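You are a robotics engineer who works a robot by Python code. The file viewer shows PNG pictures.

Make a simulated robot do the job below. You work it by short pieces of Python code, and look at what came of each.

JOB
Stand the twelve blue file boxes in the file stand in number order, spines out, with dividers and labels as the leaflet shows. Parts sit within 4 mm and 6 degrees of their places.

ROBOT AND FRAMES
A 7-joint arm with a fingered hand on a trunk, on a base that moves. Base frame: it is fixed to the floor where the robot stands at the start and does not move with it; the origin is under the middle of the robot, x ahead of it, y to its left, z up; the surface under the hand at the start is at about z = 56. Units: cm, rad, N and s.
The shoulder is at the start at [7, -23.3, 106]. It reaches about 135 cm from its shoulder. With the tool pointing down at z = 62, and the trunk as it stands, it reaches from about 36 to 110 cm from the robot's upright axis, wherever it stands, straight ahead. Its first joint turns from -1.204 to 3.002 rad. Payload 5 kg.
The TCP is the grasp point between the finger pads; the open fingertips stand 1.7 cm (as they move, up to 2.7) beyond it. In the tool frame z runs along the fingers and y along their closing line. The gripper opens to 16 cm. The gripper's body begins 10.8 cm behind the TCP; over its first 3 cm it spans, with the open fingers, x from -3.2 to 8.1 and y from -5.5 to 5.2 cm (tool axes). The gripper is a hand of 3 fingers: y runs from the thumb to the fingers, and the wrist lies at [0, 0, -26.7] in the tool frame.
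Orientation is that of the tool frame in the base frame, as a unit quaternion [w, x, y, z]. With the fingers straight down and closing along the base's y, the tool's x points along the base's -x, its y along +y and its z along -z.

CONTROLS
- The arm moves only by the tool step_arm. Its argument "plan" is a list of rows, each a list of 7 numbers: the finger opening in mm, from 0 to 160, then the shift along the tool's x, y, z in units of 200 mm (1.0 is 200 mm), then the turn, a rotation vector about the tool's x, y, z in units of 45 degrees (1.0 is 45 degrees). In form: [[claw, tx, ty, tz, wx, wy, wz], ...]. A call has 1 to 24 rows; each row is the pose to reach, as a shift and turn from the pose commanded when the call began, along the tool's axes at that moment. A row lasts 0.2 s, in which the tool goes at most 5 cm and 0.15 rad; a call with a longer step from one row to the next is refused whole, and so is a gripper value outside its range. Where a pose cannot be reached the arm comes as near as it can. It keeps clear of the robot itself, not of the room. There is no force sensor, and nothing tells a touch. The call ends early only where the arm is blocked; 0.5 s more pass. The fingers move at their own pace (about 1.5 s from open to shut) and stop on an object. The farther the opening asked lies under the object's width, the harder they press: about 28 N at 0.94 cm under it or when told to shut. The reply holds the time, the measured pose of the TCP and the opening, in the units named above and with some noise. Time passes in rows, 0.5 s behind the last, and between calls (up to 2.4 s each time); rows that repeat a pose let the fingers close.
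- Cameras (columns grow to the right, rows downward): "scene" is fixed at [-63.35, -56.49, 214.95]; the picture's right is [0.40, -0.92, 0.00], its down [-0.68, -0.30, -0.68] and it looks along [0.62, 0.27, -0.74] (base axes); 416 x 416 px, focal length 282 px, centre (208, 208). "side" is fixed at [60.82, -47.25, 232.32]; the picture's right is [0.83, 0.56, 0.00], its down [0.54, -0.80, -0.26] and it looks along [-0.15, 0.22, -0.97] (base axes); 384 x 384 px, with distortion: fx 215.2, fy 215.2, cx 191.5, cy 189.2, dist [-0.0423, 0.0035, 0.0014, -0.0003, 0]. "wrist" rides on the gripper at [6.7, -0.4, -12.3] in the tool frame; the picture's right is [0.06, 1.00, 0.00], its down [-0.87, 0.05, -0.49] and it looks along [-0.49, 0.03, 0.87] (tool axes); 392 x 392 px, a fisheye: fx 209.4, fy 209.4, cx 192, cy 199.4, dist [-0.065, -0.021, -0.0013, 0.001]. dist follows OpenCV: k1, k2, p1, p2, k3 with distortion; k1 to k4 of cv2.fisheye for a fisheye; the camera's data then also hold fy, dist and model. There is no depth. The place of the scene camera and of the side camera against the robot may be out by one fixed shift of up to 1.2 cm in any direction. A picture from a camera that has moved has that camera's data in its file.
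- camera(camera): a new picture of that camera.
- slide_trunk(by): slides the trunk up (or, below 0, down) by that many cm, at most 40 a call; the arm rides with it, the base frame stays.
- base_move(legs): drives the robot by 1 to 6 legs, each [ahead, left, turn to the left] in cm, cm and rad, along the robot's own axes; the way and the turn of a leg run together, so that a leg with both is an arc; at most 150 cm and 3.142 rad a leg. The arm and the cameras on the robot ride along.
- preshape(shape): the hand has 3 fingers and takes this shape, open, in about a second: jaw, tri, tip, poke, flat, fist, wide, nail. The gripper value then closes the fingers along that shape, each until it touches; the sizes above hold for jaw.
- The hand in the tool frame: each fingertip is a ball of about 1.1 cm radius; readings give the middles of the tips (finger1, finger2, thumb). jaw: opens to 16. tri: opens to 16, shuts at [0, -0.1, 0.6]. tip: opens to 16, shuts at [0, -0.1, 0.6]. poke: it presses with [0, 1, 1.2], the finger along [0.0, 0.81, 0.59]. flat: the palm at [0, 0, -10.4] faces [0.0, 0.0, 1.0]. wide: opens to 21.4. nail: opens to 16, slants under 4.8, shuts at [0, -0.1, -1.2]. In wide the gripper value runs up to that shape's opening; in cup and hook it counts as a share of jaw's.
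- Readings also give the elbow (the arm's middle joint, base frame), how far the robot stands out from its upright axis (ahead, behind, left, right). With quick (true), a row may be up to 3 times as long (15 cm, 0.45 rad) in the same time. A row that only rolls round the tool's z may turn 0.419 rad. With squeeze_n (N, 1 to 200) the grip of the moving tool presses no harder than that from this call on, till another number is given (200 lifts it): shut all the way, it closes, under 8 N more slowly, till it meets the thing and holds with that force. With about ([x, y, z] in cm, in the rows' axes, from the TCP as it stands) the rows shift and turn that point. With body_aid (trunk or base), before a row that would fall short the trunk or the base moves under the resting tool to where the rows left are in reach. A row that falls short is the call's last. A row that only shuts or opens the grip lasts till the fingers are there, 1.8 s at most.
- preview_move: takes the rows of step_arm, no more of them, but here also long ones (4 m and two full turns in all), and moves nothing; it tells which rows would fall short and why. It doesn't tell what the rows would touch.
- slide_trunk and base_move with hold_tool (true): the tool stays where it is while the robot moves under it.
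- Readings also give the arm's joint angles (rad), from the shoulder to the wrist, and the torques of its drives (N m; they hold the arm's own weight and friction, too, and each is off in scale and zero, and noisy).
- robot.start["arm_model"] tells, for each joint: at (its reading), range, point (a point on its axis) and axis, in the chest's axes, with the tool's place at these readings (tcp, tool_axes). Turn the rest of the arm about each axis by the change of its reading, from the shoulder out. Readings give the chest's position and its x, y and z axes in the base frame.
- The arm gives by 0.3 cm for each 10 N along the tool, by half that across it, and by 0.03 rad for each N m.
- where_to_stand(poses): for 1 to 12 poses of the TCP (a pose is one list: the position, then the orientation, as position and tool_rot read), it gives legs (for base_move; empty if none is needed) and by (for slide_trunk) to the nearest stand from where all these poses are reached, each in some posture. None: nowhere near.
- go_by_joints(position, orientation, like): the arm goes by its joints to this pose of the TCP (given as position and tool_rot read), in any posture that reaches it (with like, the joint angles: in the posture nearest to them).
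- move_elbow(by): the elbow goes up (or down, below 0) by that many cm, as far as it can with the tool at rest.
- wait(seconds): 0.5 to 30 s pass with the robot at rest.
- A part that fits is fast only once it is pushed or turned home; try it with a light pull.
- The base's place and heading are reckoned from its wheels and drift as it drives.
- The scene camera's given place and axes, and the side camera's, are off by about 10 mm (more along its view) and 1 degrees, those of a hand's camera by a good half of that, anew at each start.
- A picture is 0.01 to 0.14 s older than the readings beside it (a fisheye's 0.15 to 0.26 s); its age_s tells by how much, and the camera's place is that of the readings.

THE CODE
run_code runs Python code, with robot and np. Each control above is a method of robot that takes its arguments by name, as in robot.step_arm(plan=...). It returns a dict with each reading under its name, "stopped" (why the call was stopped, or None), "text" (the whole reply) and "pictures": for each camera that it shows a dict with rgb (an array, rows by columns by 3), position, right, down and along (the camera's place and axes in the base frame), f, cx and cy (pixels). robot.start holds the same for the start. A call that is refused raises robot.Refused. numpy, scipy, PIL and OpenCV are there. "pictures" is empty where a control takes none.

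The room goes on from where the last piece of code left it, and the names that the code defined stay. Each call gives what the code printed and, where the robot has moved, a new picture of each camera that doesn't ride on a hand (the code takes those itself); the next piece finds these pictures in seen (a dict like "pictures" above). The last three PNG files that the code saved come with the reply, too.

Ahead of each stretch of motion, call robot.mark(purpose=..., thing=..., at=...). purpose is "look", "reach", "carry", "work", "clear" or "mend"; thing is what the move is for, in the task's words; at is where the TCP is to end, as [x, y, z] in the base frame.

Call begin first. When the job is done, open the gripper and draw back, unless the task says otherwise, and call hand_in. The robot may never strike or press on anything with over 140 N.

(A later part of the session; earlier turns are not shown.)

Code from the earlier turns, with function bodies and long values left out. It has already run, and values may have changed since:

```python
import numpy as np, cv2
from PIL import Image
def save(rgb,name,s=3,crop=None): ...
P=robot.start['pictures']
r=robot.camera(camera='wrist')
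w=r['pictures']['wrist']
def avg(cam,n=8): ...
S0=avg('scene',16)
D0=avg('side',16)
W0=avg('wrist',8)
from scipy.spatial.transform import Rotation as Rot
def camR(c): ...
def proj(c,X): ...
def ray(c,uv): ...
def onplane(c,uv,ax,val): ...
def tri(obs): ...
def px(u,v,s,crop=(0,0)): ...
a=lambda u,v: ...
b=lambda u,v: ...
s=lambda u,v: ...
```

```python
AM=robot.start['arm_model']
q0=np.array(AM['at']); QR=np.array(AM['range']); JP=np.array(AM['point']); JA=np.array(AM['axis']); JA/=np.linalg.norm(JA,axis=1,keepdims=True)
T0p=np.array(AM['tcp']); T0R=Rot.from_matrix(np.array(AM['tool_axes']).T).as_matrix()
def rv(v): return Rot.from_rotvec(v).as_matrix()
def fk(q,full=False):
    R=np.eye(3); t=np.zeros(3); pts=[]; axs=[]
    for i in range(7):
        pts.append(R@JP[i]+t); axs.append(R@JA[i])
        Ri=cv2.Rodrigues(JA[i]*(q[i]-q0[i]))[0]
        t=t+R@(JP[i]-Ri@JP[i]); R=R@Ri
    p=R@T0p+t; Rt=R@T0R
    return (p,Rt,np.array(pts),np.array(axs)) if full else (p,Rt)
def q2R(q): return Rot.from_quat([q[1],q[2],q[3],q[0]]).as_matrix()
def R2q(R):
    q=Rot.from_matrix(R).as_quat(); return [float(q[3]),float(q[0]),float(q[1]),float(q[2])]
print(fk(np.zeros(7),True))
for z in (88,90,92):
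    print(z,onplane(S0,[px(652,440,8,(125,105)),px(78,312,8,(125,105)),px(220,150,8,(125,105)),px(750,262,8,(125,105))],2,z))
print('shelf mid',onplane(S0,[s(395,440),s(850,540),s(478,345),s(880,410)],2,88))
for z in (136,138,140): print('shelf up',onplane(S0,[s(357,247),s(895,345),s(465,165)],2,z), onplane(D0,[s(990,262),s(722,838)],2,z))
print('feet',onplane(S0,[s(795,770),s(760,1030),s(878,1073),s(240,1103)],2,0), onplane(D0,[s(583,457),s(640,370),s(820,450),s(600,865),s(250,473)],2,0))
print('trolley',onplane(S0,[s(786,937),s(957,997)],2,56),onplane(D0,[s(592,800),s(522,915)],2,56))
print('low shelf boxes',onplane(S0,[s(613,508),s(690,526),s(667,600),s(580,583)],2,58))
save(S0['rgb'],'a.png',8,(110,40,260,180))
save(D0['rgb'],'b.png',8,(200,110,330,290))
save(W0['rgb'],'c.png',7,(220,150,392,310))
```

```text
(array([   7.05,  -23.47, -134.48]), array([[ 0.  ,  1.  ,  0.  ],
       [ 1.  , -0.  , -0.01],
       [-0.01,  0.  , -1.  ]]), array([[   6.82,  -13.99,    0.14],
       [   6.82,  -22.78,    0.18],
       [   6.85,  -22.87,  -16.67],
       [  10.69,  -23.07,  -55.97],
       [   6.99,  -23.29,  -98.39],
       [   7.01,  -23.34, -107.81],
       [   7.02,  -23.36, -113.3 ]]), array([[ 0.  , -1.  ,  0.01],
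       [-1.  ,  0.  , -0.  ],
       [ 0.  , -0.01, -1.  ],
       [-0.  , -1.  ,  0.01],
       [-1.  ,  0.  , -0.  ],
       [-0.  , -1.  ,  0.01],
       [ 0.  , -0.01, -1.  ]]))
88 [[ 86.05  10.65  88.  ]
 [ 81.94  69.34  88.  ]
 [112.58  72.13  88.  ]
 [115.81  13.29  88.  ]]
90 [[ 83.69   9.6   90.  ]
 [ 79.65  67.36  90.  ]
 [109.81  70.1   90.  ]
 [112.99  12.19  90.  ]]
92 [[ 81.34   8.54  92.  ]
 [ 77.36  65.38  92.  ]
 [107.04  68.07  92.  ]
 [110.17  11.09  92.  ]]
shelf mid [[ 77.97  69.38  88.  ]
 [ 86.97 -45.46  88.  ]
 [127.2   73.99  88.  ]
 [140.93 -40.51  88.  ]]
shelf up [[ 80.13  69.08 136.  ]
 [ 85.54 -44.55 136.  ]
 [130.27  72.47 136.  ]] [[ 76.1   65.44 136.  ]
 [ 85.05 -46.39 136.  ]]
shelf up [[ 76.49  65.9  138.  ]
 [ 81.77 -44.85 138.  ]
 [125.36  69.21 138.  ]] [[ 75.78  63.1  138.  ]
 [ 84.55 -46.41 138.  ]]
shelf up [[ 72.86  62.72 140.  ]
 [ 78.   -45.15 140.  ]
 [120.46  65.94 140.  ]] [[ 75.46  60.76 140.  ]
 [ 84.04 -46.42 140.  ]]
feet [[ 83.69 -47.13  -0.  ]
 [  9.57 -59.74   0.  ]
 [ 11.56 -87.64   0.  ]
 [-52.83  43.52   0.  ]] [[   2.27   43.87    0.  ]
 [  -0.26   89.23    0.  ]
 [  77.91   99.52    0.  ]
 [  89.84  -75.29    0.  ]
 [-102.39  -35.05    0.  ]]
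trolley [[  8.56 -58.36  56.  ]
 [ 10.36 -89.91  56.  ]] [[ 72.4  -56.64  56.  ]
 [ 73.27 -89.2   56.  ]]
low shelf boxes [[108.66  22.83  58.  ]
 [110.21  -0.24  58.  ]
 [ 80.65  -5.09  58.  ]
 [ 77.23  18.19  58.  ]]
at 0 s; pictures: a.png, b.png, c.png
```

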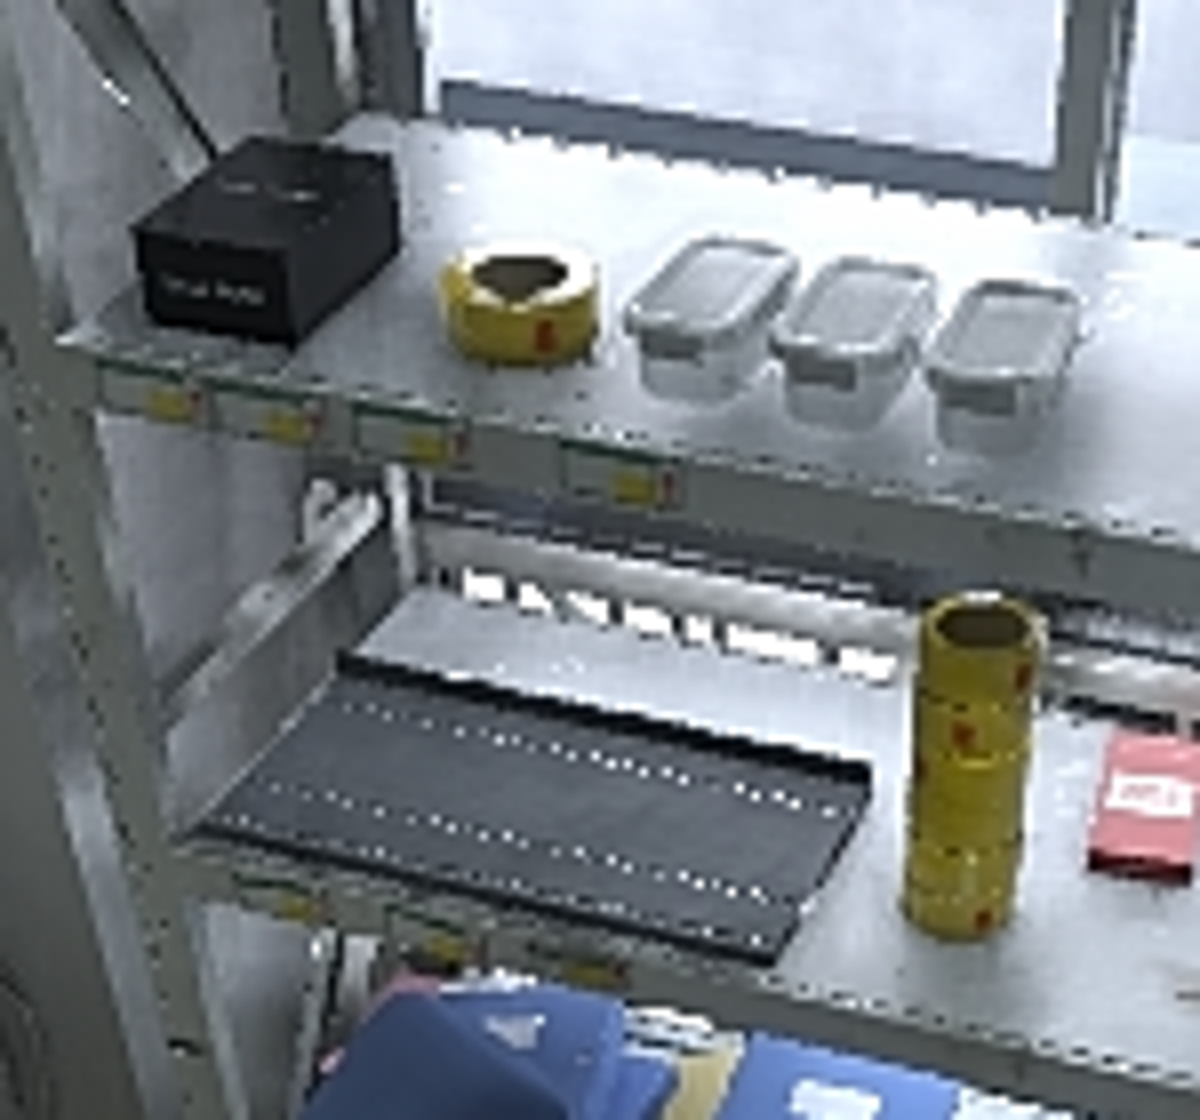

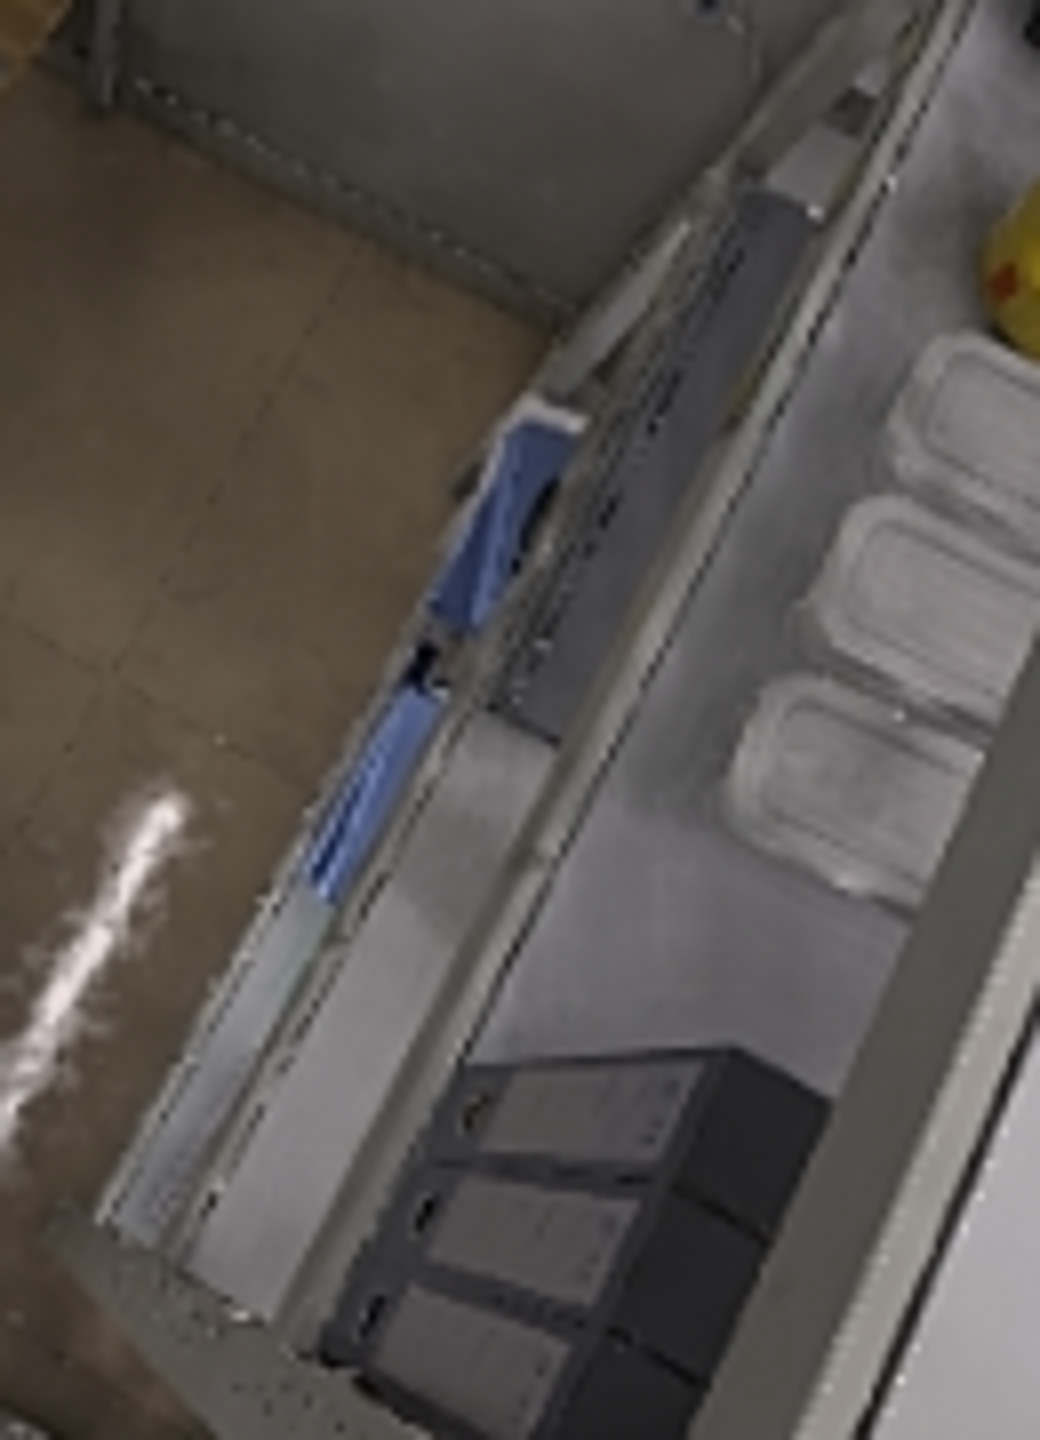

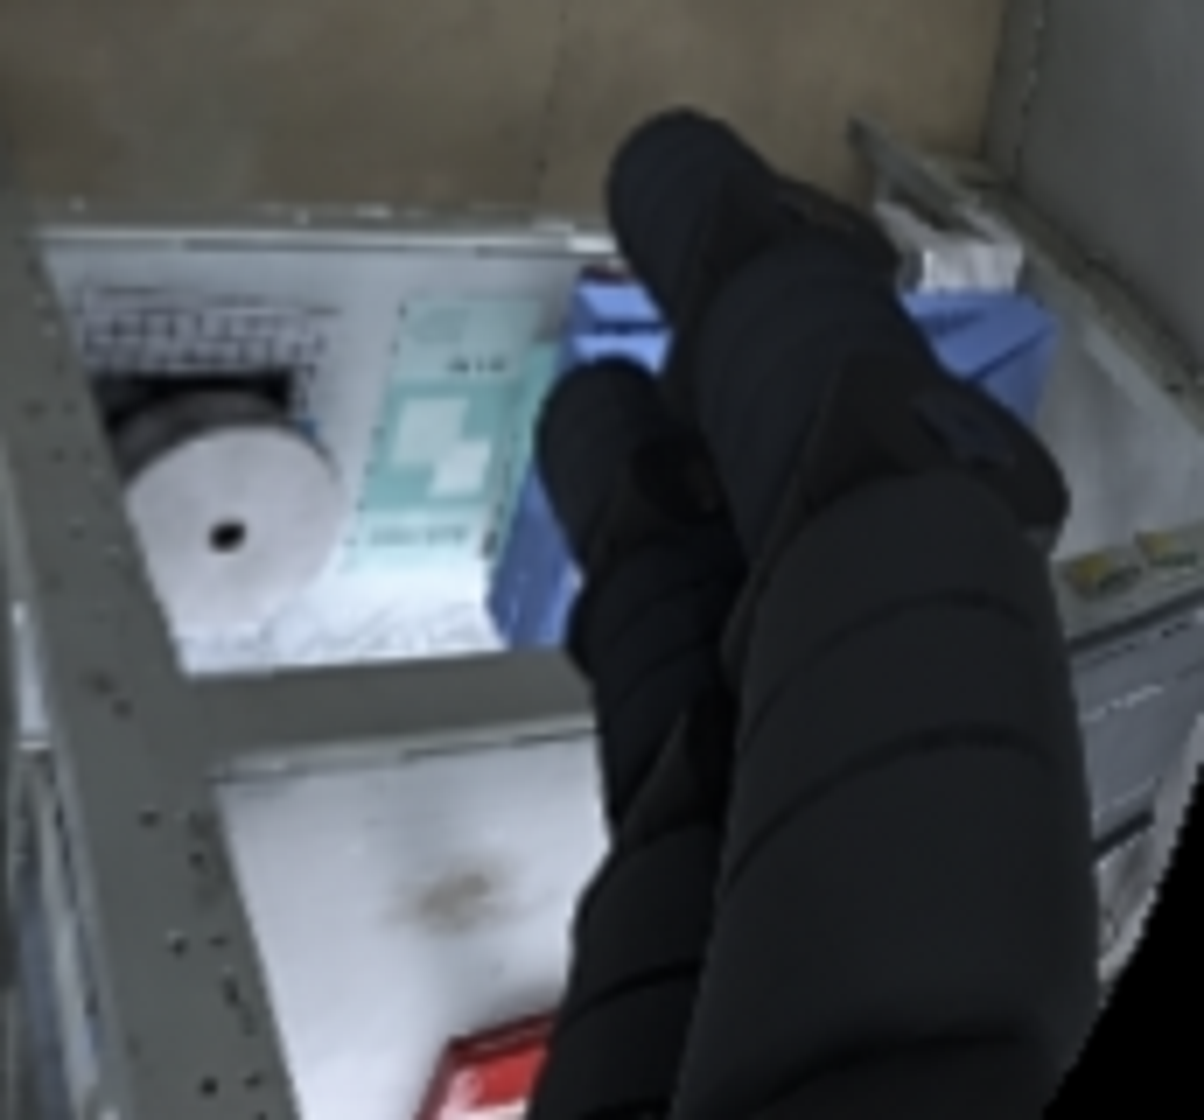

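```python
import time
def Rz(a): return rv([0,0,a])
def frame(z,x):
    z=np.array(z,float); z/=np.linalg.norm(z); x=np.array(x,float); x=x-z*(x@z); x/=np.linalg.norm(x); return np.stack([x,np.cross(z,x),z],1)
def logR(R): return cv2.Rodrigues(np.ascontiguousarray(R))[0].ravel()
def jac(q):
    p,R,pts,axs=fk(q,True)
    J=np.vstack([np.cross(axs,p-pts).T/30.,axs.T]); return p,R,J,pts
def ik(p,R,q,iters=60,marg=0.03,center=0.0):
    q=np.array(q,float)
    lo,hi=QR[:,0]+marg,QR[:,1]-marg
    for it in range(iters):
        pc,Rc,J,pts=jac(q)
        e=np.r_[(p-pc)/30.,logR(R@Rc.T)]
        n=np.linalg.norm(e)
        if n<2e-4 and (center==0 or it>25): break
        if n>0.5: e*=0.5/n
        act=np.ones(7,bool)
        for k in range(3):
            Ja=J*act; Pi=Ja.T@np.linalg.inv(Ja@Ja.T+1e-3*np.eye(6)); dq=Pi@e
            if center and it<25:
                u=(q-QR.mean(1))/(np.diff(QR)[:,0]/2); g=-(u**5)*act
                dq+=center*(np.eye(7)-Pi@Ja)@g
            bad=((q+dq>hi)&(dq>0)|(q+dq<lo)&(dq<0))&act
            if not bad.any(): break
            q=np.where(bad,np.clip(q+dq,lo,hi),q); act&=~bad
        q=np.clip(q+dq*act,lo,hi)
    pc,Rc=fk(q); return q,np.linalg.norm(np.r_[(p-pc)/30.,logR(R@Rc.T)])
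def margin(q): return np.min(np.minimum(q-QR[:,0],QR[:,1]-q))
rng=np.random.default_rng(0)
def iks(p,R,base,n=8,center=0.3):
    Rb=Rz(base[2]); c=np.array([base[0],base[1],base[3]])
    pl=Rb.T@(np.array(p)-c); Rl=Rb.T@R; out=[]
    for i in range(n):
        q,e=ik(pl,Rl,QR.mean(1)+rng.uniform(-.4,.4,7)*np.diff(QR)[:,0],center=center)
        if e<2e-3: out.append(q)
    out.sort(key=lambda q:-margin(q)); return out
A4=np.radians(4); RM=Rz(A4)
def tilt(az,dn): # tool pointing at azimuth az (deg), dn deg below horizontal, camera on top
    az,dn=np.radians(az),np.radians(dn)
    z=[np.cos(az)*np.cos(dn),np.sin(az)*np.cos(dn),-np.sin(dn)]; x=[np.cos(az)*np.sin(dn),np.sin(az)*np.sin(dn),np.cos(dn)]
    return frame(z,x)
tasks={'leaf':([27,66,124],tilt(94,15)),'divA':([50,-70,72],tilt(-86,45)),'divB':([70,-69,72],tilt(-86,45)),
 'putL':([88,64,105],tilt(4,45)),'putR':([92,14,105],tilt(4,45)),'boxL':([85,62,106],tilt(4,0)),'boxR':([88,15,106],tilt(4,0)),
 'pickT':([27,-66,82],tilt(-86,0)@Rz(np.pi/2)),'pickB':([27,-66,60],tilt(-86,0)@Rz(np.pi/2)),'pickT2':([27,-66,82],tilt(-86,0)@Rz(-np.pi/2))}
t=time.time()
for base in [(0,0,0,106),(0,0,.5,106),(0,0,.8,106),(10,10,.3,106),(10,10,.6,106),(15,15,0,106),(15,15,.3,106)]:
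    print(base,{k:(round(float(margin(o[0])),2) if o else None) for k,v in tasks.items() for o in [iks(*v,base,6)]})
print(time.time()-t)
```

```text
(0, 0, 0, 106) {'leaf': 0.19, 'divA': 0.21, 'divB': 0.1, 'putL': None, 'putR': 0.03, 'boxL': None, 'boxR': 0.42, 'pickT': None, 'pickB': None, 'pickT2': None}
(0, 0, 0.5, 106) {'leaf': None, 'divA': 0.19, 'divB': 0.51, 'putL': 0.17, 'putR': 0.11, 'boxL': 0.16, 'boxR': 0.23, 'pickT': None, 'pickB': 0.07, 'pickT2': None}
(0, 0, 0.8, 106) {'leaf': 0.04, 'divA': 0.22, 'divB': 0.34, 'putL': None, 'putR': 0.21, 'boxL': 0.12, 'boxR': 0.14, 'pickT': None, 'pickB': None, 'pickT2': None}
(10, 10, 0.3, 106) {'leaf': 0.33, 'divA': 0.22, 'divB': 0.07, 'putL': None, 'putR': 0.03, 'boxL': 0.05, 'boxR': 0.05, 'pickT': None, 'pickB': 0.03, 'pickT2': None}
(10, 10, 0.6, 106) {'leaf': 0.23, 'divA': 0.26, 'divB': 0.49, 'putL': None, 'putR': 0.03, 'boxL': None, 'boxR': None, 'pickT': 0.03, 'pickB': 0.05, 'pickT2': 0.03}
(15, 15, 0, 106) {'leaf': 0.26, 'divA': 0.28, 'divB': 0.35, 'putL': None, 'putR': 0.25, 'boxL': 0.06, 'boxR': None, 'pickT': None, 'pickB': 0.09, 'pickT2': None}
(15, 15, 0.3, 106) {'leaf': 0.23, 'divA': 0.27, 'divB': 0.5, 'putL': 0.18, 'putR': 0.11, 'boxL': None, 'boxR': None, 'pickT': 0.03, 'pickB': None, 'pickT2': 0.03}
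17.76750111579895
at 0 s; pictures: none, as the robot has not moved
```

```python
SH=np.array([6.85,-22.8,0.18]); L1=56.15; EO=3.8; L2=42.42; L3=9.42; L4=26.67
def RX(a):
    a=np.asarray(a,float); c,s=np.cos(a),np.sin(a); o=np.zeros_like(a); l=o+1
    return np.stack([l,o,o,o,c,-s,o,s,c],-1).reshape(a.shape+(3,3))
def RY(a):
    a=np.asarray(a,float); c,s=np.cos(a),np.sin(a); o=np.zeros_like(a); l=o+1
    return np.stack([c,o,s,o,l,o,-s,o,c],-1).reshape(a.shape+(3,3))
def RZ(a):
    a=np.asarray(a,float); c,s=np.cos(a),np.sin(a); o=np.zeros_like(a); l=o+1
    return np.stack([c,-s,o,s,c,o,o,o,l],-1).reshape(a.shape+(3,3))
TZ=np.array([[0,1,0],[1,0,0],[0,0,-1.]])
def mv(R,v): return np.einsum('...ij,...j->...i',R,v)
def fki(Q):
    Q=np.atleast_2d(Q)
    R3=RY(-Q[:,0])@RX(-Q[:,1])@RZ(-Q[:,2]); E=SH+mv(R3,np.array([EO,0,-L1]))
    R4=R3@RY(-Q[:,3]); W5=E+mv(R4,np.array([-EO,0,-L2]))
    R5=R4@RX(-Q[:,4]); W6=W5+mv(R5,np.array([0,0,-L3]))
    R7=R5@RY(-Q[:,5])@RZ(-Q[:,6]); P=W6+mv(R7,np.array([0,0,-L4]))
    return P,R7@TZ,E,W5,W6
wrap=lambda a:(a+np.pi)%(2*np.pi)-np.pi
def ikall(p,R,n=120,m=0.02):
    R7=R@TZ.T; W6=p-L4*R[:,2]; d=SH-W6; dl=R7.T@d
    q5=np.linspace(QR[4,0],QR[4,1],n)
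    v=np.array([-EO,0,-L2])+mv(RX(-q5),np.array([0,0,-L3])); u=np.array([EO,0,-L1])
    K=(d@d-u@u-(v*v).sum(1))/2
    A=u[0]*v[:,0]+u[2]*v[:,2]; B=-u[0]*v[:,2]+u[2]*v[:,0]
    c=K/np.hypot(A,B); ok=abs(c)<=1
    q5,v,A,B,c=q5[ok],v[ok],A[ok],B[ok],c[ok]
    if len(q5)==0: return np.zeros((0,7))
    q4=np.arctan2(B,A)+np.arccos(c)
    R35=RY(-q4)@RX(-q5)
    w=-mv(R35.transpose(0,2,1),u+mv(RY(-q4),v))  # W6->SH in frame 5
    rho=np.hypot(dl[0],dl[1])+1e-9; ok=abs(w[:,1])<=rho
    q5,q4,w,R35=q5[ok],q4[ok],w[ok],R35[ok]; out=[]
    for sg in (1,-1):
        mx=sg*np.sqrt(rho**2-w[:,1]**2)
        q7=wrap(np.arctan2(dl[1],dl[0])-np.arctan2(w[:,1],mx))
        q6=wrap(np.arctan2(mx,dl[2]+0*mx)-np.arctan2(w[:,0],w[:,2]))
        R3=R7@(R35@RY(-q6)@RZ(-q7)).transpose(0,2,1)
        b=np.arcsin(np.clip(-R3[:,1,2],-1,1)); a=np.arctan2(R3[:,0,2],R3[:,2,2]); g=np.arctan2(R3[:,1,0],R3[:,1,1])
        for aa,bb,gg in ((a,b,g),(a+np.pi,np.pi-b,g+np.pi)):
            out.append(np.stack([wrap(-aa-0.9)+0.9,wrap(-bb-1)+1,wrap(-gg),q4,q5,q6,q7],1))
    Q=np.vstack(out); ok=((Q>=QR[:,0]+m)&(Q<=QR[:,1]-m)).all(1); return Q[ok]
print(fki(q0)[:2],fk(q0))
Q=ikall(*fk(q0),m=-0.02); print(len(Q),np.abs(fki(Q)[0]-fk(q0)[0]).max(),np.abs(Q-q0).max(1).min())
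def margs(Q): return np.minimum(Q-QR[:,0],QR[:,1]-Q).min(1)
def loc(p,R,base):
    Rb=Rz(base[2]); return Rb.T@(np.array(p,float)-np.array([base[0],base[1],base[3]])),Rb.T@R
def best(p,R,base):
    Q=ikall(*loc(p,R,base))
    if len(Q)==0: return 0,None
    m=margs(Q); return float(m.max()),Q[m.argmax()]
for base in [(0,0,0,106),(0,0,.5,106),(0,0,.8,106),(10,10,.3,106),(10,10,.6,106),(15,15,0,106),(15,15,.3,106),(15,20,.3,106),(15,20,.3,116),(15,20,.3,96)]:
    print(base,{k:round(best(*v,base)[0],2) for k,v in tasks.items()})
for k,v in tasks.items(): print(k,best(*v,(15,15,.3,106)))
```

```text
(array([[ 46.32, -64.05,  15.02]]), array([[[-1., -0.,  0.],
        [-0.,  1., -0.],
        [-0., -0., -1.]]])) (array([ 46.23, -63.94,  15.27]), array([[-1.  , -0.  ,  0.  ],
       [-0.  ,  1.  , -0.01],
       [-0.  , -0.01, -1.  ]]))
46 6.304432531578641e-10 0.004369999999999985
(0, 0, 0, 106) {'leaf': 0.19, 'divA': 0.23, 'divB': 0.18, 'putL': 0, 'putR': 0.47, 'boxL': 0, 'boxR': 0.43, 'pickT': 0, 'pickB': 0.06, 'pickT2': 0}
(0, 0, 0.5, 106) {'leaf': 0.5, 'divA': 0.19, 'divB': 0.51, 'putL': 0.17, 'putR': 0.25, 'boxL': 0.25, 'boxR': 0.23, 'pickT': 0, 'pickB': 0.09, 'pickT2': 0}
(0, 0, 0.8, 106) {'leaf': 0.38, 'divA': 0.23, 'divB': 0.51, 'putL': 0.19, 'putR': 0.25, 'boxL': 0.13, 'boxR': 0.14, 'pickT': 0, 'pickB': 0.05, 'pickT2': 0}
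(10, 10, 0.3, 106) {'leaf': 0.34, 'divA': 0.23, 'divB': 0.49, 'putL': 0.13, 'putR': 0.31, 'boxL': 0.08, 'boxR': 0.07, 'pickT': 0, 'pickB': 0.14, 'pickT2': 0}
(10, 10, 0.6, 106) {'leaf': 0.24, 'divA': 0.27, 'divB': 0.49, 'putL': 0.25, 'putR': 0.22, 'boxL': 0, 'boxR': 0, 'pickT': 0.03, 'pickB': 0.15, 'pickT2': 0.03}
(15, 15, 0, 106) {'leaf': 0.29, 'divA': 0.28, 'divB': 0.39, 'putL': 0, 'putR': 0.39, 'boxL': 0.09, 'boxR': 0, 'pickT': 0, 'pickB': 0.15, 'pickT2': 0}
(15, 15, 0.3, 106) {'leaf': 0.24, 'divA': 0.28, 'divB': 0.49, 'putL': 0.18, 'putR': 0.24, 'boxL': 0, 'boxR': 0, 'pickT': 0.03, 'pickB': 0.26, 'pickT2': 0.03}
(15, 20, 0.3, 106) {'leaf': 0.14, 'divA': 0.38, 'divB': 0.58, 'putL': 0.25, 'putR': 0.2, 'boxL': 0, 'boxR': 0, 'pickT': 0.12, 'pickB': 0.29, 'pickT2': 0.12}
(15, 20, 0.3, 116) {'leaf': 0.04, 'divA': 0.45, 'divB': 0.65, 'putL': 0.23, 'putR': 0.15, 'boxL': 0, 'boxR': 0, 'pickT': 0.25, 'pickB': 0.33, 'pickT2': 0.25}
(15, 20, 0.3, 96) {'leaf': 0.28, 'divA': 0.33, 'divB': 0.54, 'putL': 0.25, 'putR': 0.2, 'boxL': 0, 'boxR': 0, 'pickT': 0.03, 'pickB': 0.25, 'pickT2': 0.03}
leaf (0.2401753666087867, array([ 2.03, -0.15, -0.97,  2.27, -1.22, -0.57, -1.91]))
divA (0.27527183188137316, array([ 1.22,  0.43,  1.66,  2.24,  1.17, -0.76, -0.58]))
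divB (0.49458414378005733, array([ 1.28,  0.2 ,  1.57,  2.02,  0.95, -0.47, -0.15]))
putL (0.18311678221746158, array([ 2.36, -0.22, -2.03,  1.48, -1.27,  0.08, -1.28]))
putR (0.23823257163717715, array([ 2.6 ,  0.66, -2.23,  2.28, -1.22, -0.16, -1.44]))
boxL (0, None)
boxR (0, None)
pickT (0.03292576316282769, array([ 1.11,  0.87,  2.21,  2.48,  1.42, -1.97,  0.21]))
pickB (0.25778457320835396, array([-0.89, -0.14,  0.76,  2.13,  1.05, -0.34, -2.72]))
pickT2 (0.03292576316282769, array([ 1.11,  0.87,  2.21,  2.48,  1.42, -1.97, -2.93]))
at 0 s; pictures: none, as the robot has not moved
```

```python
FL=Rz(np.pi)
def tb(az,dn): return tilt(az,dn)@FL   # camera below
tasks={'leaf':([27,66,122],tb(94,50)),'divA':([50,-70,72],tb(-86,45)),'divB':([70,-69,72],tb(-86,45)),
 'putL':([88,64,105],tb(4,45)),'putR':([92,14,105],tb(4,45)),'putL30':([92,64,105],tb(4,30)),'putR30':([95,14,105],tb(4,30)),'boxL':([85,62,106],tb(4,0)),'boxR':([88,15,106],tb(4,0)),
 'pickT':([27,-66,82],tilt(-86,0)@Rz(np.pi/2)),'pickB':([27,-66,60],tilt(-86,0)@Rz(np.pi/2))}
res=[]
for bx in (0,10,20):
  for by in (0,10,20):
    for th in (0,.25,.5,.75):
      for h in (96,106,116):
        base=(bx,by,th,h); m={k:round(best(*v,base)[0],2) for k,v in tasks.items()}
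        res.append((min(m[k] for k in ('divA','divB','putL','putR','leaf')),base,m))
res.sort(key=lambda r:-r[0])
for r in res[:14]: print(r)
print([r for r in res if r[1]==(0,0,0,106)])
for k,v in tasks.items(): print(k,best(*v,res[0][1]))
```

```text
(0.3, (0, 20, 0.5, 116), {'leaf': 0.3, 'divA': 0.59, 'divB': 0.62, 'putL': 0.3, 'putR': 0.37, 'putL30': 0.25, 'putR30': 0.34, 'boxL': 0.17, 'boxR': 0.13, 'pickT': 0.19, 'pickB': 0.34})
(0.29, (0, 20, 0.5, 106), {'leaf': 0.42, 'divA': 0.52, 'divB': 0.52, 'putL': 0.29, 'putR': 0.32, 'putL30': 0.26, 'putR30': 0.37, 'boxL': 0.15, 'boxR': 0.11, 'pickT': 0.2, 'pickB': 0.24})
(0.27, (0, 20, 0.5, 96), {'leaf': 0.46, 'divA': 0.49, 'divB': 0.56, 'putL': 0.27, 'putR': 0.27, 'putL30': 0.27, 'putR30': 0.34, 'boxL': 0.15, 'boxR': 0.13, 'pickT': 0.11, 'pickB': 0.18})
(0.26, (0, 10, 0.5, 116), {'leaf': 0.49, 'divA': 0.44, 'divB': 0.55, 'putL': 0.3, 'putR': 0.26, 'putL30': 0.28, 'putR30': 0.27, 'boxL': 0.2, 'boxR': 0.2, 'pickT': 0.11, 'pickB': 0.22})
(0.26, (0, 20, 0.25, 116), {'leaf': 0.39, 'divA': 0.59, 'divB': 0.47, 'putL': 0.26, 'putR': 0.37, 'putL30': 0.31, 'putR30': 0.42, 'boxL': 0.25, 'boxR': 0.25, 'pickT': 0.27, 'pickB': 0.3})
(0.25, (0, 20, 0.25, 106), {'leaf': 0.51, 'divA': 0.5, 'divB': 0.47, 'putL': 0.25, 'putR': 0.34, 'putL30': 0.25, 'putR30': 0.39, 'boxL': 0.25, 'boxR': 0.23, 'pickT': 0.15, 'pickB': 0.3})
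(0.25, (10, 20, 0.5, 96), {'leaf': 0.42, 'divA': 0.41, 'divB': 0.58, 'putL': 0.29, 'putR': 0.25, 'putL30': 0.25, 'putR30': 0.23, 'boxL': 0.07, 'boxR': 0, 'pickT': 0.09, 'pickB': 0.21})
(0.23, (0, 0, 0.5, 116), {'leaf': 0.4, 'divA': 0.28, 'divB': 0.47, 'putL': 0.23, 'putR': 0.27, 'putL30': 0.37, 'putR30': 0.25, 'boxL': 0.27, 'boxR': 0.31, 'pickT': 0.02, 'pickB': 0.11})
(0.23, (0, 20, 0.25, 96), {'leaf': 0.51, 'divA': 0.47, 'divB': 0.44, 'putL': 0.23, 'putR': 0.32, 'putL30': 0.25, 'putR30': 0.37, 'boxL': 0.25, 'boxR': 0.25, 'pickT': 0.06, 'pickB': 0.3})
(0.23, (10, 20, 0.25, 96), {'leaf': 0.46, 'divA': 0.38, 'divB': 0.51, 'putL': 0.23, 'putR': 0.27, 'putL30': 0.22, 'putR30': 0.31, 'boxL': 0.06, 'boxR': 0.04, 'pickT': 0, 'pickB': 0.16})
(0.23, (10, 20, 0.25, 106), {'leaf': 0.46, 'divA': 0.42, 'divB': 0.48, 'putL': 0.23, 'putR': 0.3, 'putL30': 0.2, 'putR30': 0.27, 'boxL': 0.06, 'boxR': 0, 'pickT': 0.12, 'pickB': 0.26})
(0.22, (0, 0, 0.75, 116), {'leaf': 0.59, 'divA': 0.31, 'divB': 0.54, 'putL': 0.22, 'putR': 0.27, 'putL30': 0.26, 'putR30': 0.25, 'boxL': 0.17, 'boxR': 0.19, 'pickT': 0, 'pickB': 0.07})
(0.22, (0, 10, 0.5, 106), {'leaf': 0.55, 'divA': 0.35, 'divB': 0.45, 'putL': 0.27, 'putR': 0.22, 'putL30': 0.27, 'putR30': 0.25, 'boxL': 0.19, 'boxR': 0.18, 'pickT': 0, 'pickB': 0.13})
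(0.22, (0, 10, 0.75, 116), {'leaf': 0.38, 'divA': 0.45, 'divB': 0.53, 'putL': 0.22, 'putR': 0.32, 'putL30': 0.18, 'putR30': 0.29, 'boxL': 0.2, 'boxR': 0.09, 'pickT': 0.06, 'pickB': 0.17})
[(0, (0, 0, 0, 106), {'leaf': 0.08, 'divA': 0.22, 'divB': 0.15, 'putL': 0, 'putR': 0.47, 'putL30': 0, 'putR30': 0.47, 'boxL': 0, 'boxR': 0.44, 'pickT': 0, 'pickB': 0.06})]
leaf (0.2951553975564578, array([ 2.13,  0.24, -1.25,  2.22, -1.17,  0.1 ,  1.09]))
divA (0.5860091379762493, array([ 2.35,  0.95,  1.95,  1.93, -0.09, -0.47,  2.41]))
divB (0.6196648577533082, array([-0.05,  1.95, -1.03,  1.61, -0.83, -0.37,  2.05]))
putL (0.29568000000000016, array([ 2.21,  0.09, -2.26,  1.54, -1.17, -0.11,  1.8 ]))
putR (0.37495520364235757, array([-0.5 ,  2.19,  0.53,  2.14, -1.07, -0.36,  1.39]))
putL30 (0.24694300419980353, array([ 2.17,  0.06, -2.32,  1.56, -1.2 , -0.39,  1.88]))
putR30 (0.3396117447960081, array([-0.72,  2.05,  0.75,  2.17, -1.12, -0.76,  1.32]))
boxL (0.17247999999999974, array([ 0.62, -0.23, -0.58,  1.77,  1.29, -0.5 , -2.29]))
boxR (0.13232178471705103, array([ 0.37,  0.84, -0.51,  2.38,  1.32, -1.09, -1.8 ]))
pickT (0.18939208818319386, array([ 0.6 ,  0.22,  2.37,  2.21, -0.53, -0.53,  2.81]))
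pickB (0.33916061084615645, array([-0.72, -0.03,  0.84,  1.79,  1.12, -0.35, -2.66]))
at 0 s; pictures: none, as the robot has not moved
```

```python
from scipy.interpolate import CubicSpline, PchipInterpolator
from scipy.spatial.transform import RotationSpline, Slerp
r=robot.camera(camera='wrist'); print(r.keys())
print(np.array([f['position'] for f in [robot.camera(camera='wrist')['pictures']['wrist'] for i in range(4)]]))
ST={'last':robot.start}
def meas(r=None):
    r=r or ST['last']; return np.array(r['position'],float),q2R(r['tool_rot'])
ST['cmd']=meas(); ST['grip']=160.
def dense(poses,smooth=True,N=400):
    P=np.array([p for p,R in poses],float); Rs=Rot.from_matrix(np.array([R for p,R in poses]))
    d=np.array([max(np.linalg.norm(P[i+1]-P[i])/5,(Rs[i].inv()*Rs[i+1]).magnitude()/.15,1e-3) for i in range(len(P)-1)])
    t=np.r_[0,np.cumsum(d)]; tt=np.linspace(0,t[-1],N)
    if smooth and len(P)>2:
        PP=PchipInterpolator(t,P)(tt)
        q=Rs.as_quat()
        for i in range(1,len(q)):
            if q[i]@q[i-1]<0: q[i]=-q[i]
        RR=Rot.from_quat(PchipInterpolator(t,q)(tt))
    else:
        PP=np.stack([np.interp(tt,t,P[:,k]) for k in range(3)],1); RR=Slerp(t,Rs)(tt)
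    return PP,RR
def sample(poses,v=4.6,w=0.138,smooth=True,ease=(True,True)):
    PP,RR=dense(poses,smooth,1200)
    ds=np.maximum(np.linalg.norm(np.diff(PP,axis=0),axis=1)/v,(RR[:-1].inv()*RR[1:]).magnitude()/w)+1e-9
    S=np.r_[0,np.cumsum(ds)]; L=S[-1]; n=max(1,int(np.ceil(L)))
    while True:
        wt=np.ones(n)
        if n>=4:
            if ease[0]: wt[0]=0.5
            if ease[1]: wt[-1]=0.35; wt[-2]=0.7
        if wt.sum()>=L: break
        n+=1
    ss=np.cumsum(wt)/wt.sum()*L; idx=np.interp(ss,S,np.arange(len(S)))
    out=[]
    for i in idx:
        k=min(int(i),len(PP)-2); f=i-k
        out.append((PP[k]*(1-f)+PP[k+1]*f,(RR[k]*Rot.from_rotvec((RR[k].inv()*RR[k+1]).as_rotvec()*f)).as_matrix()))
    return out
def torows(seq,grips,ref=None):
    p0,R0=ref or ST['cmd']
    return [[float(g)]+[float(x) for x in R0.T@(p-p0)/20]+[float(x) for x in Rot.from_matrix(R0.T@R).as_rotvec()/(np.pi/4)] for (p,R),g in zip(seq,grips)]
def brief(r):
    print('t',r['time_s'],'stop',r['stopped'],'pos',r['position'],'open',r['opening'],'q',r['joint angles'],'elbow',r['elbow'],'base',r['robot x, y, heading'],'chest',r['chest position'])
def run(seq,grips=None,show=True,**kw):
    if grips is None: grips=ST['grip']
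    if np.isscalar(grips): grips=[grips]*len(seq)
    nc=int(np.ceil(len(seq)/24)); cuts=np.linspace(0,len(seq),nc+1).round().astype(int)
    for a_,b_ in zip(cuts[:-1],cuts[1:]):
        r=robot.step_arm(plan=torows(seq[a_:b_],grips[a_:b_]),**kw); ST['last']=r; ST['grip']=grips[b_-1]
        p,R=meas(r); pe,Re=seq[b_-1]; ep=p-pe; er=logR(R@Re.T)
        if r['stopped'] or np.linalg.norm(ep)>2.5 or np.linalg.norm(er)>0.15:
            ST['cmd']=(p,R); print('!!',r['text']); raise RuntimeError('stopped')
        ST['cmd']=(pe.copy(),Re.copy())
    if show: brief(r); print('  err',ep,np.degrees(er))
    return r
def move(*poses,grip=None,v=4.6,w=0.138,smooth=True,**kw):
    seq=sample([ST['cmd']]+[(np.array(p,float),R) for p,R in poses],v,w,smooth)
    return run(seq,grip,**kw)
def preview(*poses,n=20,start=None):
    PP,RR=dense([ST['cmd']]+[(np.array(p,float),R) for p,R in poses],True,n*10+1)
    seq=[(PP[i],RR[i].as_matrix()) for i in range(10,n*10+1,10)]
    r=robot.preview_move(plan=torows(seq,[ST['grip']]*n)); return r
B1=(3,6,0.45)
def tobase0(p,R,B): return Rz(-B[2])@(np.array(p,float)-[B[0],B[1],0]),Rz(-B[2])@R
LV=tobase0([28,60,124],tb(94,45),B1); print(LV)
r=preview(([52,-25,118],tb(15,72)),([55,5,120],tb(40,58)),LV); print(r)
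```

```text
dict_keys(['stopped', 'text', 'taken', 'pictures'])
[[ 40.09 -65.63 132.62]
 [ 40.09 -65.63 132.62]
 [ 40.09 -65.63 132.62]
 [ 40.09 -65.63 132.62]]
(array([ 46.  ,  37.75, 124.  ]), array([[-0.26, -0.93,  0.26],
       [-0.66,  0.37,  0.66],
       [-0.71, -0.  , -0.71]]))
{'stopped': None, 'text': 'would fall short: row 14, 15, 16, 17, 18, 19, 20 (row 14: joint 2 at its end (1 is at the shoulder); short by 4.1 cm and 0.052 rad; another posture of the arm reaches the last pose; with body_aid the robot looks for a place from which the rows are in reach)\nfingertips at the last pose, as now bent (base frame): [[37.3, 40.7, 122.4], [38.1, 42.6, 124.5], [54.6, 34.8, 123.6]]', 'would fall short': 'row 14, 15, 16, 17, 18, 19, 20 (row 14: joint 2 at its end (1 is at the shoulder); short by 4.1 cm and 0.052 rad; another posture of the arm reaches the last pose; with body_aid the robot looks for a place from which the rows are in reach)', 'fingertips at the last pose, as now bent (base frame)': [[37.3, 40.7, 122.4], [38.1, 42.6, 124.5], [54.6, 34.8, 123.6]], 'pictures': {}}
at 0 s; pictures: scene, side
```

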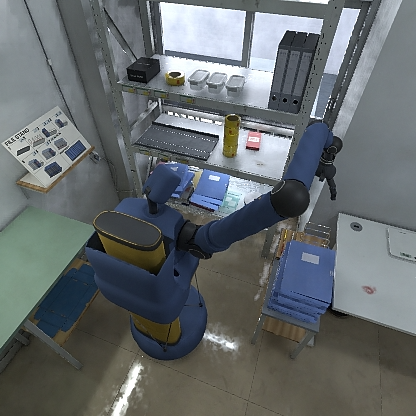

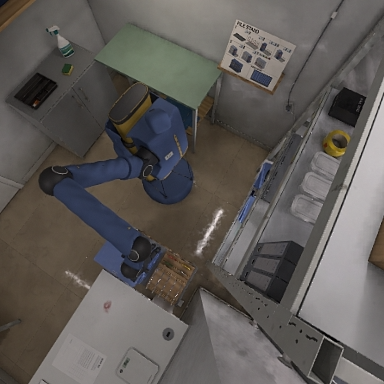

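```python
def fam(p,R,base,k=8,A=True,m=0.05):
    Q=ikall(*loc(p,R,base),m=m)
    if A: Q=Q[Q[:,1]<np.pi/2]
    if len(Q)==0: print('   none'); return Q
    _,_,E,W5,W6=fki(Q); E=E@Rz(base[2]).T+[base[0],base[1],base[3]]
    for i in np.unique(np.linspace(0,len(Q)-1,k).astype(int)): print('   ',Q[i],'m %.2f'%margs(Q)[i],'E',E[i].round())
    return Q
base=(3,6,.45,106)
for k in ('divA','divB','putL','putR','boxL','boxR'):
    print(k); fam(*tasks[k],base)
print('LV'); fam([28,60,124],tb(94,45),base)
print('LV2'); fam([27,68,120],tb(94,45),base)
print('mid'); fam([52,-20,105],tb(-30,45),base)
```

```text
divA
    [ 2.9   0.81  1.98  2.28 -0.6  -0.57  2.38] m 0.06 E [ 47. -46. 141.]
    [ 2.28  0.6   1.98  2.29 -0.04 -0.54  2.53] m 0.23 E [ 65. -28. 134.]
    [ 1.73  0.42  1.84  2.28  0.53 -0.56  2.67] m 0.23 E [ 75. -14. 113.]
    [ 1.18  0.32  1.62  2.27  1.12 -0.64  2.79] m 0.21 E [ 72. -10.  86.]
    [-0.09  0.27  1.47  2.28 -0.75 -1.93 -0.42] m 0.08 E [ 23. -30.  53.]
    [-0.44  0.33  1.27  2.29 -0.16 -1.9  -0.57] m 0.11 E [  9. -40.  59.]
    [-0.76  0.46  1.09  2.28  0.41 -1.91 -0.71] m 0.10 E [  2. -51.  69.]
    [-1.1   0.65  0.96  2.27  1.   -1.95 -0.84] m 0.05 E [  2. -61.  85.]
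divB
    [ 2.89  0.95  2.39  1.97 -0.97 -0.34  2.35] m 0.07 E [ 49. -50. 135.]
    [ 2.64  0.78  2.36  1.98 -0.7  -0.25  2.45] m 0.20 E [ 56. -40. 138.]
    [ 2.41  0.62  2.29  2.   -0.43 -0.2   2.57] m 0.28 E [ 62. -30. 137.]
    [ 2.2   0.48  2.18  2.   -0.16 -0.17  2.69] m 0.31 E [ 68. -20. 133.]
    [ 1.97  0.35  2.04  2.    0.14 -0.17  2.82] m 0.18 E [ 72. -11. 124.]
    [ 1.74  0.26  1.89  2.    0.41 -0.19  2.94] m 0.06 E [ 74.  -5. 114.]
    [-0.38  0.67  0.93  2.   -0.04 -1.95 -0.37] m 0.06 E [ 23. -51.  66.]
    [-0.5   0.74  0.87  2.    0.26 -1.96 -0.5 ] m 0.05 E [ 21. -55.  70.]
putL
    [ 2.11 -0.15 -1.98  1.05 -1.39 -0.08  1.53] m 0.07 E [ 57.  20. 133.]
    [ 2.22 -0.21 -2.22  1.1  -1.22  0.14  1.64] m 0.19 E [ 53.  21. 137.]
    [ 2.31 -0.28 -2.42  1.15 -1.05  0.29  1.76] m 0.12 E [ 48.  23. 140.]
    [ 1.24 -0.21 -0.56  1.26 -0.33 -1.95 -0.39] m 0.06 E [61. 24. 91.]
    [ 1.25 -0.18 -0.63  1.27 -0.16 -1.94 -0.52] m 0.06 E [61. 23. 92.]
    [ 1.27 -0.16 -0.71  1.28  0.04 -1.94 -0.66] m 0.06 E [62. 22. 92.]
    [ 1.29 -0.14 -0.77  1.27  0.21 -1.95 -0.78] m 0.06 E [63. 21. 93.]
    [ 1.31 -0.12 -0.85  1.26  0.41 -1.96 -0.92] m 0.05 E [64. 21. 95.]
putR
    [ 2.36  0.75 -2.06  2.01 -1.39 -0.25  1.54] m 0.07 E [ 63. -30. 136.]
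    [ 2.4   0.73 -2.13  2.01 -1.34 -0.23  1.55] m 0.12 E [ 62. -30. 137.]
    [ 2.45  0.71 -2.2   2.01 -1.29 -0.21  1.56] m 0.17 E [ 61. -29. 139.]
    [ 2.49  0.68 -2.26  2.02 -1.24 -0.19  1.57] m 0.22 E [ 60. -29. 141.]
    [ 2.53  0.65 -2.32  2.02 -1.2  -0.18  1.58] m 0.24 E [ 59. -28. 142.]
    [ 2.56  0.63 -2.38  2.03 -1.15 -0.16  1.59] m 0.19 E [ 58. -27. 144.]
    [ 2.6   0.6  -2.44  2.03 -1.1  -0.14  1.6 ] m 0.13 E [ 56. -26. 146.]
    [ 2.64  0.55 -2.51  2.03 -1.02 -0.12  1.62] m 0.05 E [ 55. -25. 148.]
boxL
    [ 1.35  0.   -1.1   1.46 -1.2  -1.95  0.79] m 0.05 E [67. 15. 96.]
    [ 1.42  0.06 -1.24  1.51 -0.87 -1.88  0.59] m 0.13 E [69. 13. 99.]
    [ 1.48  0.11 -1.38  1.55 -0.53 -1.84  0.36] m 0.17 E [ 71.  11. 102.]
    [ 1.54  0.13 -1.5   1.57 -0.18 -1.82  0.13] m 0.18 E [ 71.  10. 105.]
    [ 1.6   0.13 -1.63  1.57  0.16 -1.82 -0.1 ] m 0.18 E [ 71.  10. 107.]
    [ 1.66  0.11 -1.76  1.55  0.51 -1.84 -0.34] m 0.17 E [ 71.  11. 110.]
    [ 1.72  0.07 -1.89  1.52  0.85 -1.88 -0.57] m 0.13 E [ 69.  13. 113.]
    [ 1.79  0.   -2.05  1.46  1.2  -1.95 -0.78] m 0.05 E [ 67.  15. 117.]
boxR
    [ 0.58 -0.33 -0.08  2.33  1.12 -0.87 -2.86] m 0.07 E [40. 19. 64.]
    [ 0.77  0.48 -0.27  2.33 -1.34 -1.78  0.31] m 0.12 E [ 64. -18.  73.]
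    [ 0.86  0.7  -0.51  2.33 -1.   -1.75  0.26] m 0.18 E [ 66. -27.  80.]
    [ 1.03  0.88 -0.82  2.34 -0.63 -1.73  0.17] m 0.17 E [ 68. -34.  89.]
    [ 1.3   0.98 -1.21  2.35 -0.28 -1.72  0.08] m 0.17 E [ 68. -37.  98.]
    [ 1.67  1.01 -1.7   2.35  0.09 -1.71 -0.01] m 0.17 E [ 69. -38. 109.]
    [ 1.98  0.94 -2.14  2.34  0.43 -1.72 -0.11] m 0.17 E [ 68. -36. 119.]
    [ 2.21  0.79 -2.5   2.34  0.8  -1.74 -0.2 ] m 0.07 E [ 67. -31. 128.]
LV
    [ 2.06  0.02 -1.    1.92 -1.39  0.06  0.93] m 0.07 E [ 62.  11. 134.]
    [ 2.17  0.09 -1.14  1.94 -1.22  0.13  0.97] m 0.25 E [ 61.   7. 139.]
    [ 2.29  0.14 -1.28  1.95 -1.05  0.19  1.01] m 0.42 E [ 58.   3. 144.]
    [ 2.42  0.17 -1.42  1.97 -0.87  0.24  1.06] m 0.55 E [ 55.  -1. 148.]
    [ 2.54  0.18 -1.56  1.98 -0.7   0.28  1.11] m 0.43 E [ 50.  -3. 152.]
    [ 2.66  0.17 -1.7   1.98 -0.53  0.31  1.17] m 0.31 E [ 45.  -5. 156.]
    [ 2.78  0.15 -1.84  1.99 -0.36  0.33  1.23] m 0.19 E [ 40.  -7. 158.]
    [ 2.9   0.11 -1.99  1.99 -0.16  0.35  1.3 ] m 0.06 E [ 34.  -7. 160.]
LV2
    [ 1.98 -0.1  -1.04  1.8  -1.39 -0.07  0.85] m 0.07 E [ 60.  18. 130.]
    [ 2.1  -0.04 -1.18  1.82 -1.22  0.02  0.9 ] m 0.25 E [ 59.  14. 136.]
    [ 2.24  0.01 -1.34  1.84 -1.02  0.11  0.96] m 0.41 E [ 57.  10. 142.]
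    [ 2.39  0.03 -1.49  1.86 -0.83  0.17  1.03] m 0.43 E [ 53.   7. 147.]
    [ 2.53  0.03 -1.65  1.87 -0.63  0.23  1.11] m 0.43 E [ 48.   4. 152.]
    [ 2.66  0.01 -1.79  1.88 -0.43  0.26  1.19] m 0.31 E [ 42.   3. 156.]
    [ 2.79 -0.02 -1.93  1.89 -0.23  0.29  1.27] m 0.18 E [ 36.   2. 158.]
    [ 2.91 -0.08 -2.07  1.89 -0.04  0.3   1.35] m 0.06 E [ 29.   2. 160.]
mid
   none
at 0 s; pictures: none, as the robot has not moved
```

```python
def bestB(p,R,base):
    Q=ikall(*loc(p,R,base),n=60); Q=Q[(Q[:,1]>np.pi/2)]
    if len(Q)==0: return 0,None
    m=margs(Q); return float(m.max()),Q[m.argmax()]
tk={k:tasks[k] for k in ('divA','divB','putL','putR')}; tk['LV']=([28,64,122],tb(94,45))
res=[]
for bx in (-10,0,10,20,30):
  for by in (-10,0,10,20,30):
    if np.hypot(bx-min(bx,4),by-42)<33: continue
    for th in (0.25,.5,.75,1,1.25,1.5):
      for h in (86,106,126):
        base=(bx,by,th,h); m={k:round(bestB(*v,base)[0],2) for k,v in tk.items()}
        res.append((min(m[k] for k in ('divA','divB','putL','putR')),base,m))
res.sort(key=lambda r:-r[0])
for r in res[:25]: print(r)
for k,v in tk.items(): print(k,bestB(*v,res[0][1]))
```

```text
(0.19, (-10, -10, 1.5, 106), {'divA': 0.25, 'divB': 0.19, 'putL': 0.19, 'putR': 0.24, 'LV': 0.35})
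(0.16, (-10, 0, 1.25, 126), {'divA': 0.21, 'divB': 0.3, 'putL': 0.16, 'putR': 0.45, 'LV': 0.22})
(0.12, (0, 0, 1.5, 126), {'divA': 0.24, 'divB': 0.12, 'putL': 0.25, 'putR': 0.22, 'LV': 0.05})
(0.11, (0, -10, 1.5, 106), {'divA': 0.31, 'divB': 0.19, 'putL': 0.11, 'putR': 0.15, 'LV': 0.25})
(0.1, (-10, 0, 1.25, 106), {'divA': 0.38, 'divB': 0.45, 'putL': 0.1, 'putR': 0.3, 'LV': 0.28})
(0.09, (-10, 0, 1.5, 106), {'divA': 0.26, 'divB': 0.09, 'putL': 0.22, 'putR': 0.18, 'LV': 0.33})
(0.09, (0, 0, 1.5, 106), {'divA': 0.41, 'divB': 0.09, 'putL': 0.15, 'putR': 0.1, 'LV': 0.28})
(0.08, (-10, 0, 1.5, 126), {'divA': 0.17, 'divB': 0.08, 'putL': 0.35, 'putR': 0.3, 'LV': 0.11})
(0.07, (-10, 0, 1.5, 86), {'divA': 0.37, 'divB': 0.08, 'putL': 0.1, 'putR': 0.07, 'LV': 0.22})
(0.05, (-10, -10, 1.5, 86), {'divA': 0.06, 'divB': 0.17, 'putL': 0.05, 'putR': 0.1, 'LV': 0.18})
(0.05, (-10, -10, 1.5, 126), {'divA': 0.05, 'divB': 0.09, 'putL': 0.26, 'putR': 0.4, 'LV': 0.31})
(0.05, (0, 0, 1.25, 106), {'divA': 0.38, 'divB': 0.4, 'putL': 0.05, 'putR': 0.23, 'LV': 0.15})
(0.05, (10, -10, 1.5, 106), {'divA': 0.24, 'divB': 0.25, 'putL': 0.05, 'putR': 0.1, 'LV': 0.12})
(0.04, (10, 0, 1.5, 106), {'divA': 0.44, 'divB': 0.23, 'putL': 0.09, 'putR': 0.04, 'LV': 0.16})
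(0.03, (10, -10, 1.5, 126), {'divA': 0.27, 'divB': 0.03, 'putL': 0.14, 'putR': 0.06, 'LV': 0.16})
(0, (-10, -10, 0.25, 86), {'divA': 0.1, 'divB': 0.1, 'putL': 0, 'putR': 0, 'LV': 0})
(0, (-10, -10, 0.25, 106), {'divA': 0.2, 'divB': 0.18, 'putL': 0, 'putR': 0, 'LV': 0})
(0, (-10, -10, 0.25, 126), {'divA': 0, 'divB': 0, 'putL': 0, 'putR': 0, 'LV': 0})
(0, (-10, -10, 0.5, 86), {'divA': 0.12, 'divB': 0.17, 'putL': 0, 'putR': 0, 'LV': 0})
(0, (-10, -10, 0.5, 106), {'divA': 0.22, 'divB': 0.3, 'putL': 0, 'putR': 0, 'LV': 0})
(0, (-10, -10, 0.5, 126), {'divA': 0.19, 'divB': 0.05, 'putL': 0, 'putR': 0, 'LV': 0})
(0, (-10, -10, 0.75, 86), {'divA': 0.05, 'divB': 0.2, 'putL': 0, 'putR': 0.07, 'LV': 0})
(0, (-10, -10, 0.75, 106), {'divA': 0.22, 'divB': 0.4, 'putL': 0, 'putR': 0.19, 'LV': 0})
(0, (-10, -10, 0.75, 126), {'divA': 0.28, 'divB': 0.42, 'putL': 0, 'putR': 0.22, 'LV': 0})
(0, (-10, -10, 1, 86), {'divA': 0.08, 'divB': 0.12, 'putL': 0, 'putR': 0.15, 'LV': 0})
divA (0.2514259864413617, array([-0.6 ,  1.68, -2.26,  2.09,  0.57, -0.44,  2.75]))
divB (0.18892497068344483, array([-0.16,  1.9 , -2.37,  1.79,  0.17, -0.05,  2.81]))
putL (0.1851491230940172, array([-0.67,  2.38,  0.27,  1.17, -1.27, -0.01,  1.55]))
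putR (0.23972121027952875, array([ 0.66,  2.33, -0.77,  1.94, -1.22, -0.23,  1.37]))
LV (0.3478833898305085, array([-0.36,  2.21,  0.93,  2.  , -1.12,  0.16,  0.92]))
at 0 s; pictures: none, as the robot has not moved
```

```python
P1=(np.array([56,-20,121.]),tb(15,55))
print(preview(P1)['text'])
print(preview(P1,tobase0([28,66,121],tb(94,45),(0,0,1.3)))['text'])
fam(*P1,(0,0,0,106),A=False,k=10);
```

```text
every row is in reach
fingertips at the last pose, as now bent (base frame): [[52.8, -11.4, 119.6], [55.1, -10.8, 121.3], [58.5, -28.7, 120.7]]
every row is in reach
fingertips at the last pose, as now bent (base frame): [[67.4, -0.9, 119.5], [69.4, -0.2, 121.6], [74.4, -17.8, 120.7]]
    [ 2.71  0.92 -1.75  2.29 -1.39  0.45  1.2 ] m 0.07 E [ 23. -65. 140.]
    [ 2.8   0.91 -1.86  2.3  -1.32  0.46  1.21] m 0.15 E [ 20. -65. 141.]
    [ 2.91  0.88 -2.01  2.3  -1.22  0.47  1.21] m 0.05 E [ 17. -64. 143.]
    [-0.34  2.24  1.28  2.3  -1.32  0.46  1.21] m 0.15 E [ 20. -65. 141.]
    [-0.23  2.26  1.13  2.3  -1.22  0.47  1.21] m 0.21 E [ 17. -64. 143.]
    [-0.13  2.3   0.99  2.3  -1.12  0.49  1.22] m 0.21 E [ 14. -63. 145.]
    [-0.04  2.34  0.87  2.31 -1.02  0.5   1.23] m 0.21 E [ 11. -61. 147.]
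    [ 0.04  2.39  0.76  2.31 -0.92  0.51  1.24] m 0.18 E [  8. -59. 149.]
    [ 0.1   2.44  0.65  2.31 -0.83  0.52  1.25] m 0.12 E [  5. -57. 151.]
    [ 0.15  2.5   0.56  2.31 -0.73  0.53  1.27] m 0.06 E [  3. -55. 152.]
at 0 s; pictures: scene, side
```

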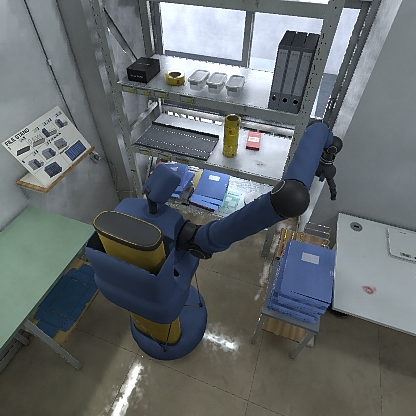

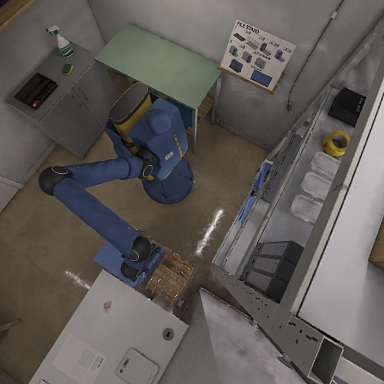

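```python
PICS={}; ST['epoch']=0
def shot(name,n=6,show=True,s=3):
    w=avg('wrist',n); del w['frames']; w['epoch']=ST['epoch']; w['tool']=meas(); w['cmd']=ST['cmd']; w['read']={k:v for k,v in ST['last'].items() if k not in('pictures','text','arm_model')}
    PICS[name]=w
    if show: save(w['rgb'],name+'.png',s)
    return w
W0['epoch']=0; W0['tool']=meas(); W0['cmd']=ST['cmd']; PICS['w0']=W0
robot.mark(purpose='look',thing='leaflet',at=[56,-20,121])
r=move(P1)
w=shot('w1')
```

```text
t 3.4 stop None pos [55.94, -19.72, 121.07] open 16.0 q [0.044, 2.421, 0.764, 2.304, -0.909, 0.525, 1.271] elbow [7.88, -58.79, 149.94] base [0.2, -0.18, 0.001] chest [0.07, -0.31, 105.93]
  err [-0.06  0.28  0.07] [-0.28  0.36 -0.14]
at 3 s; pictures: scene, side, w1.png
```

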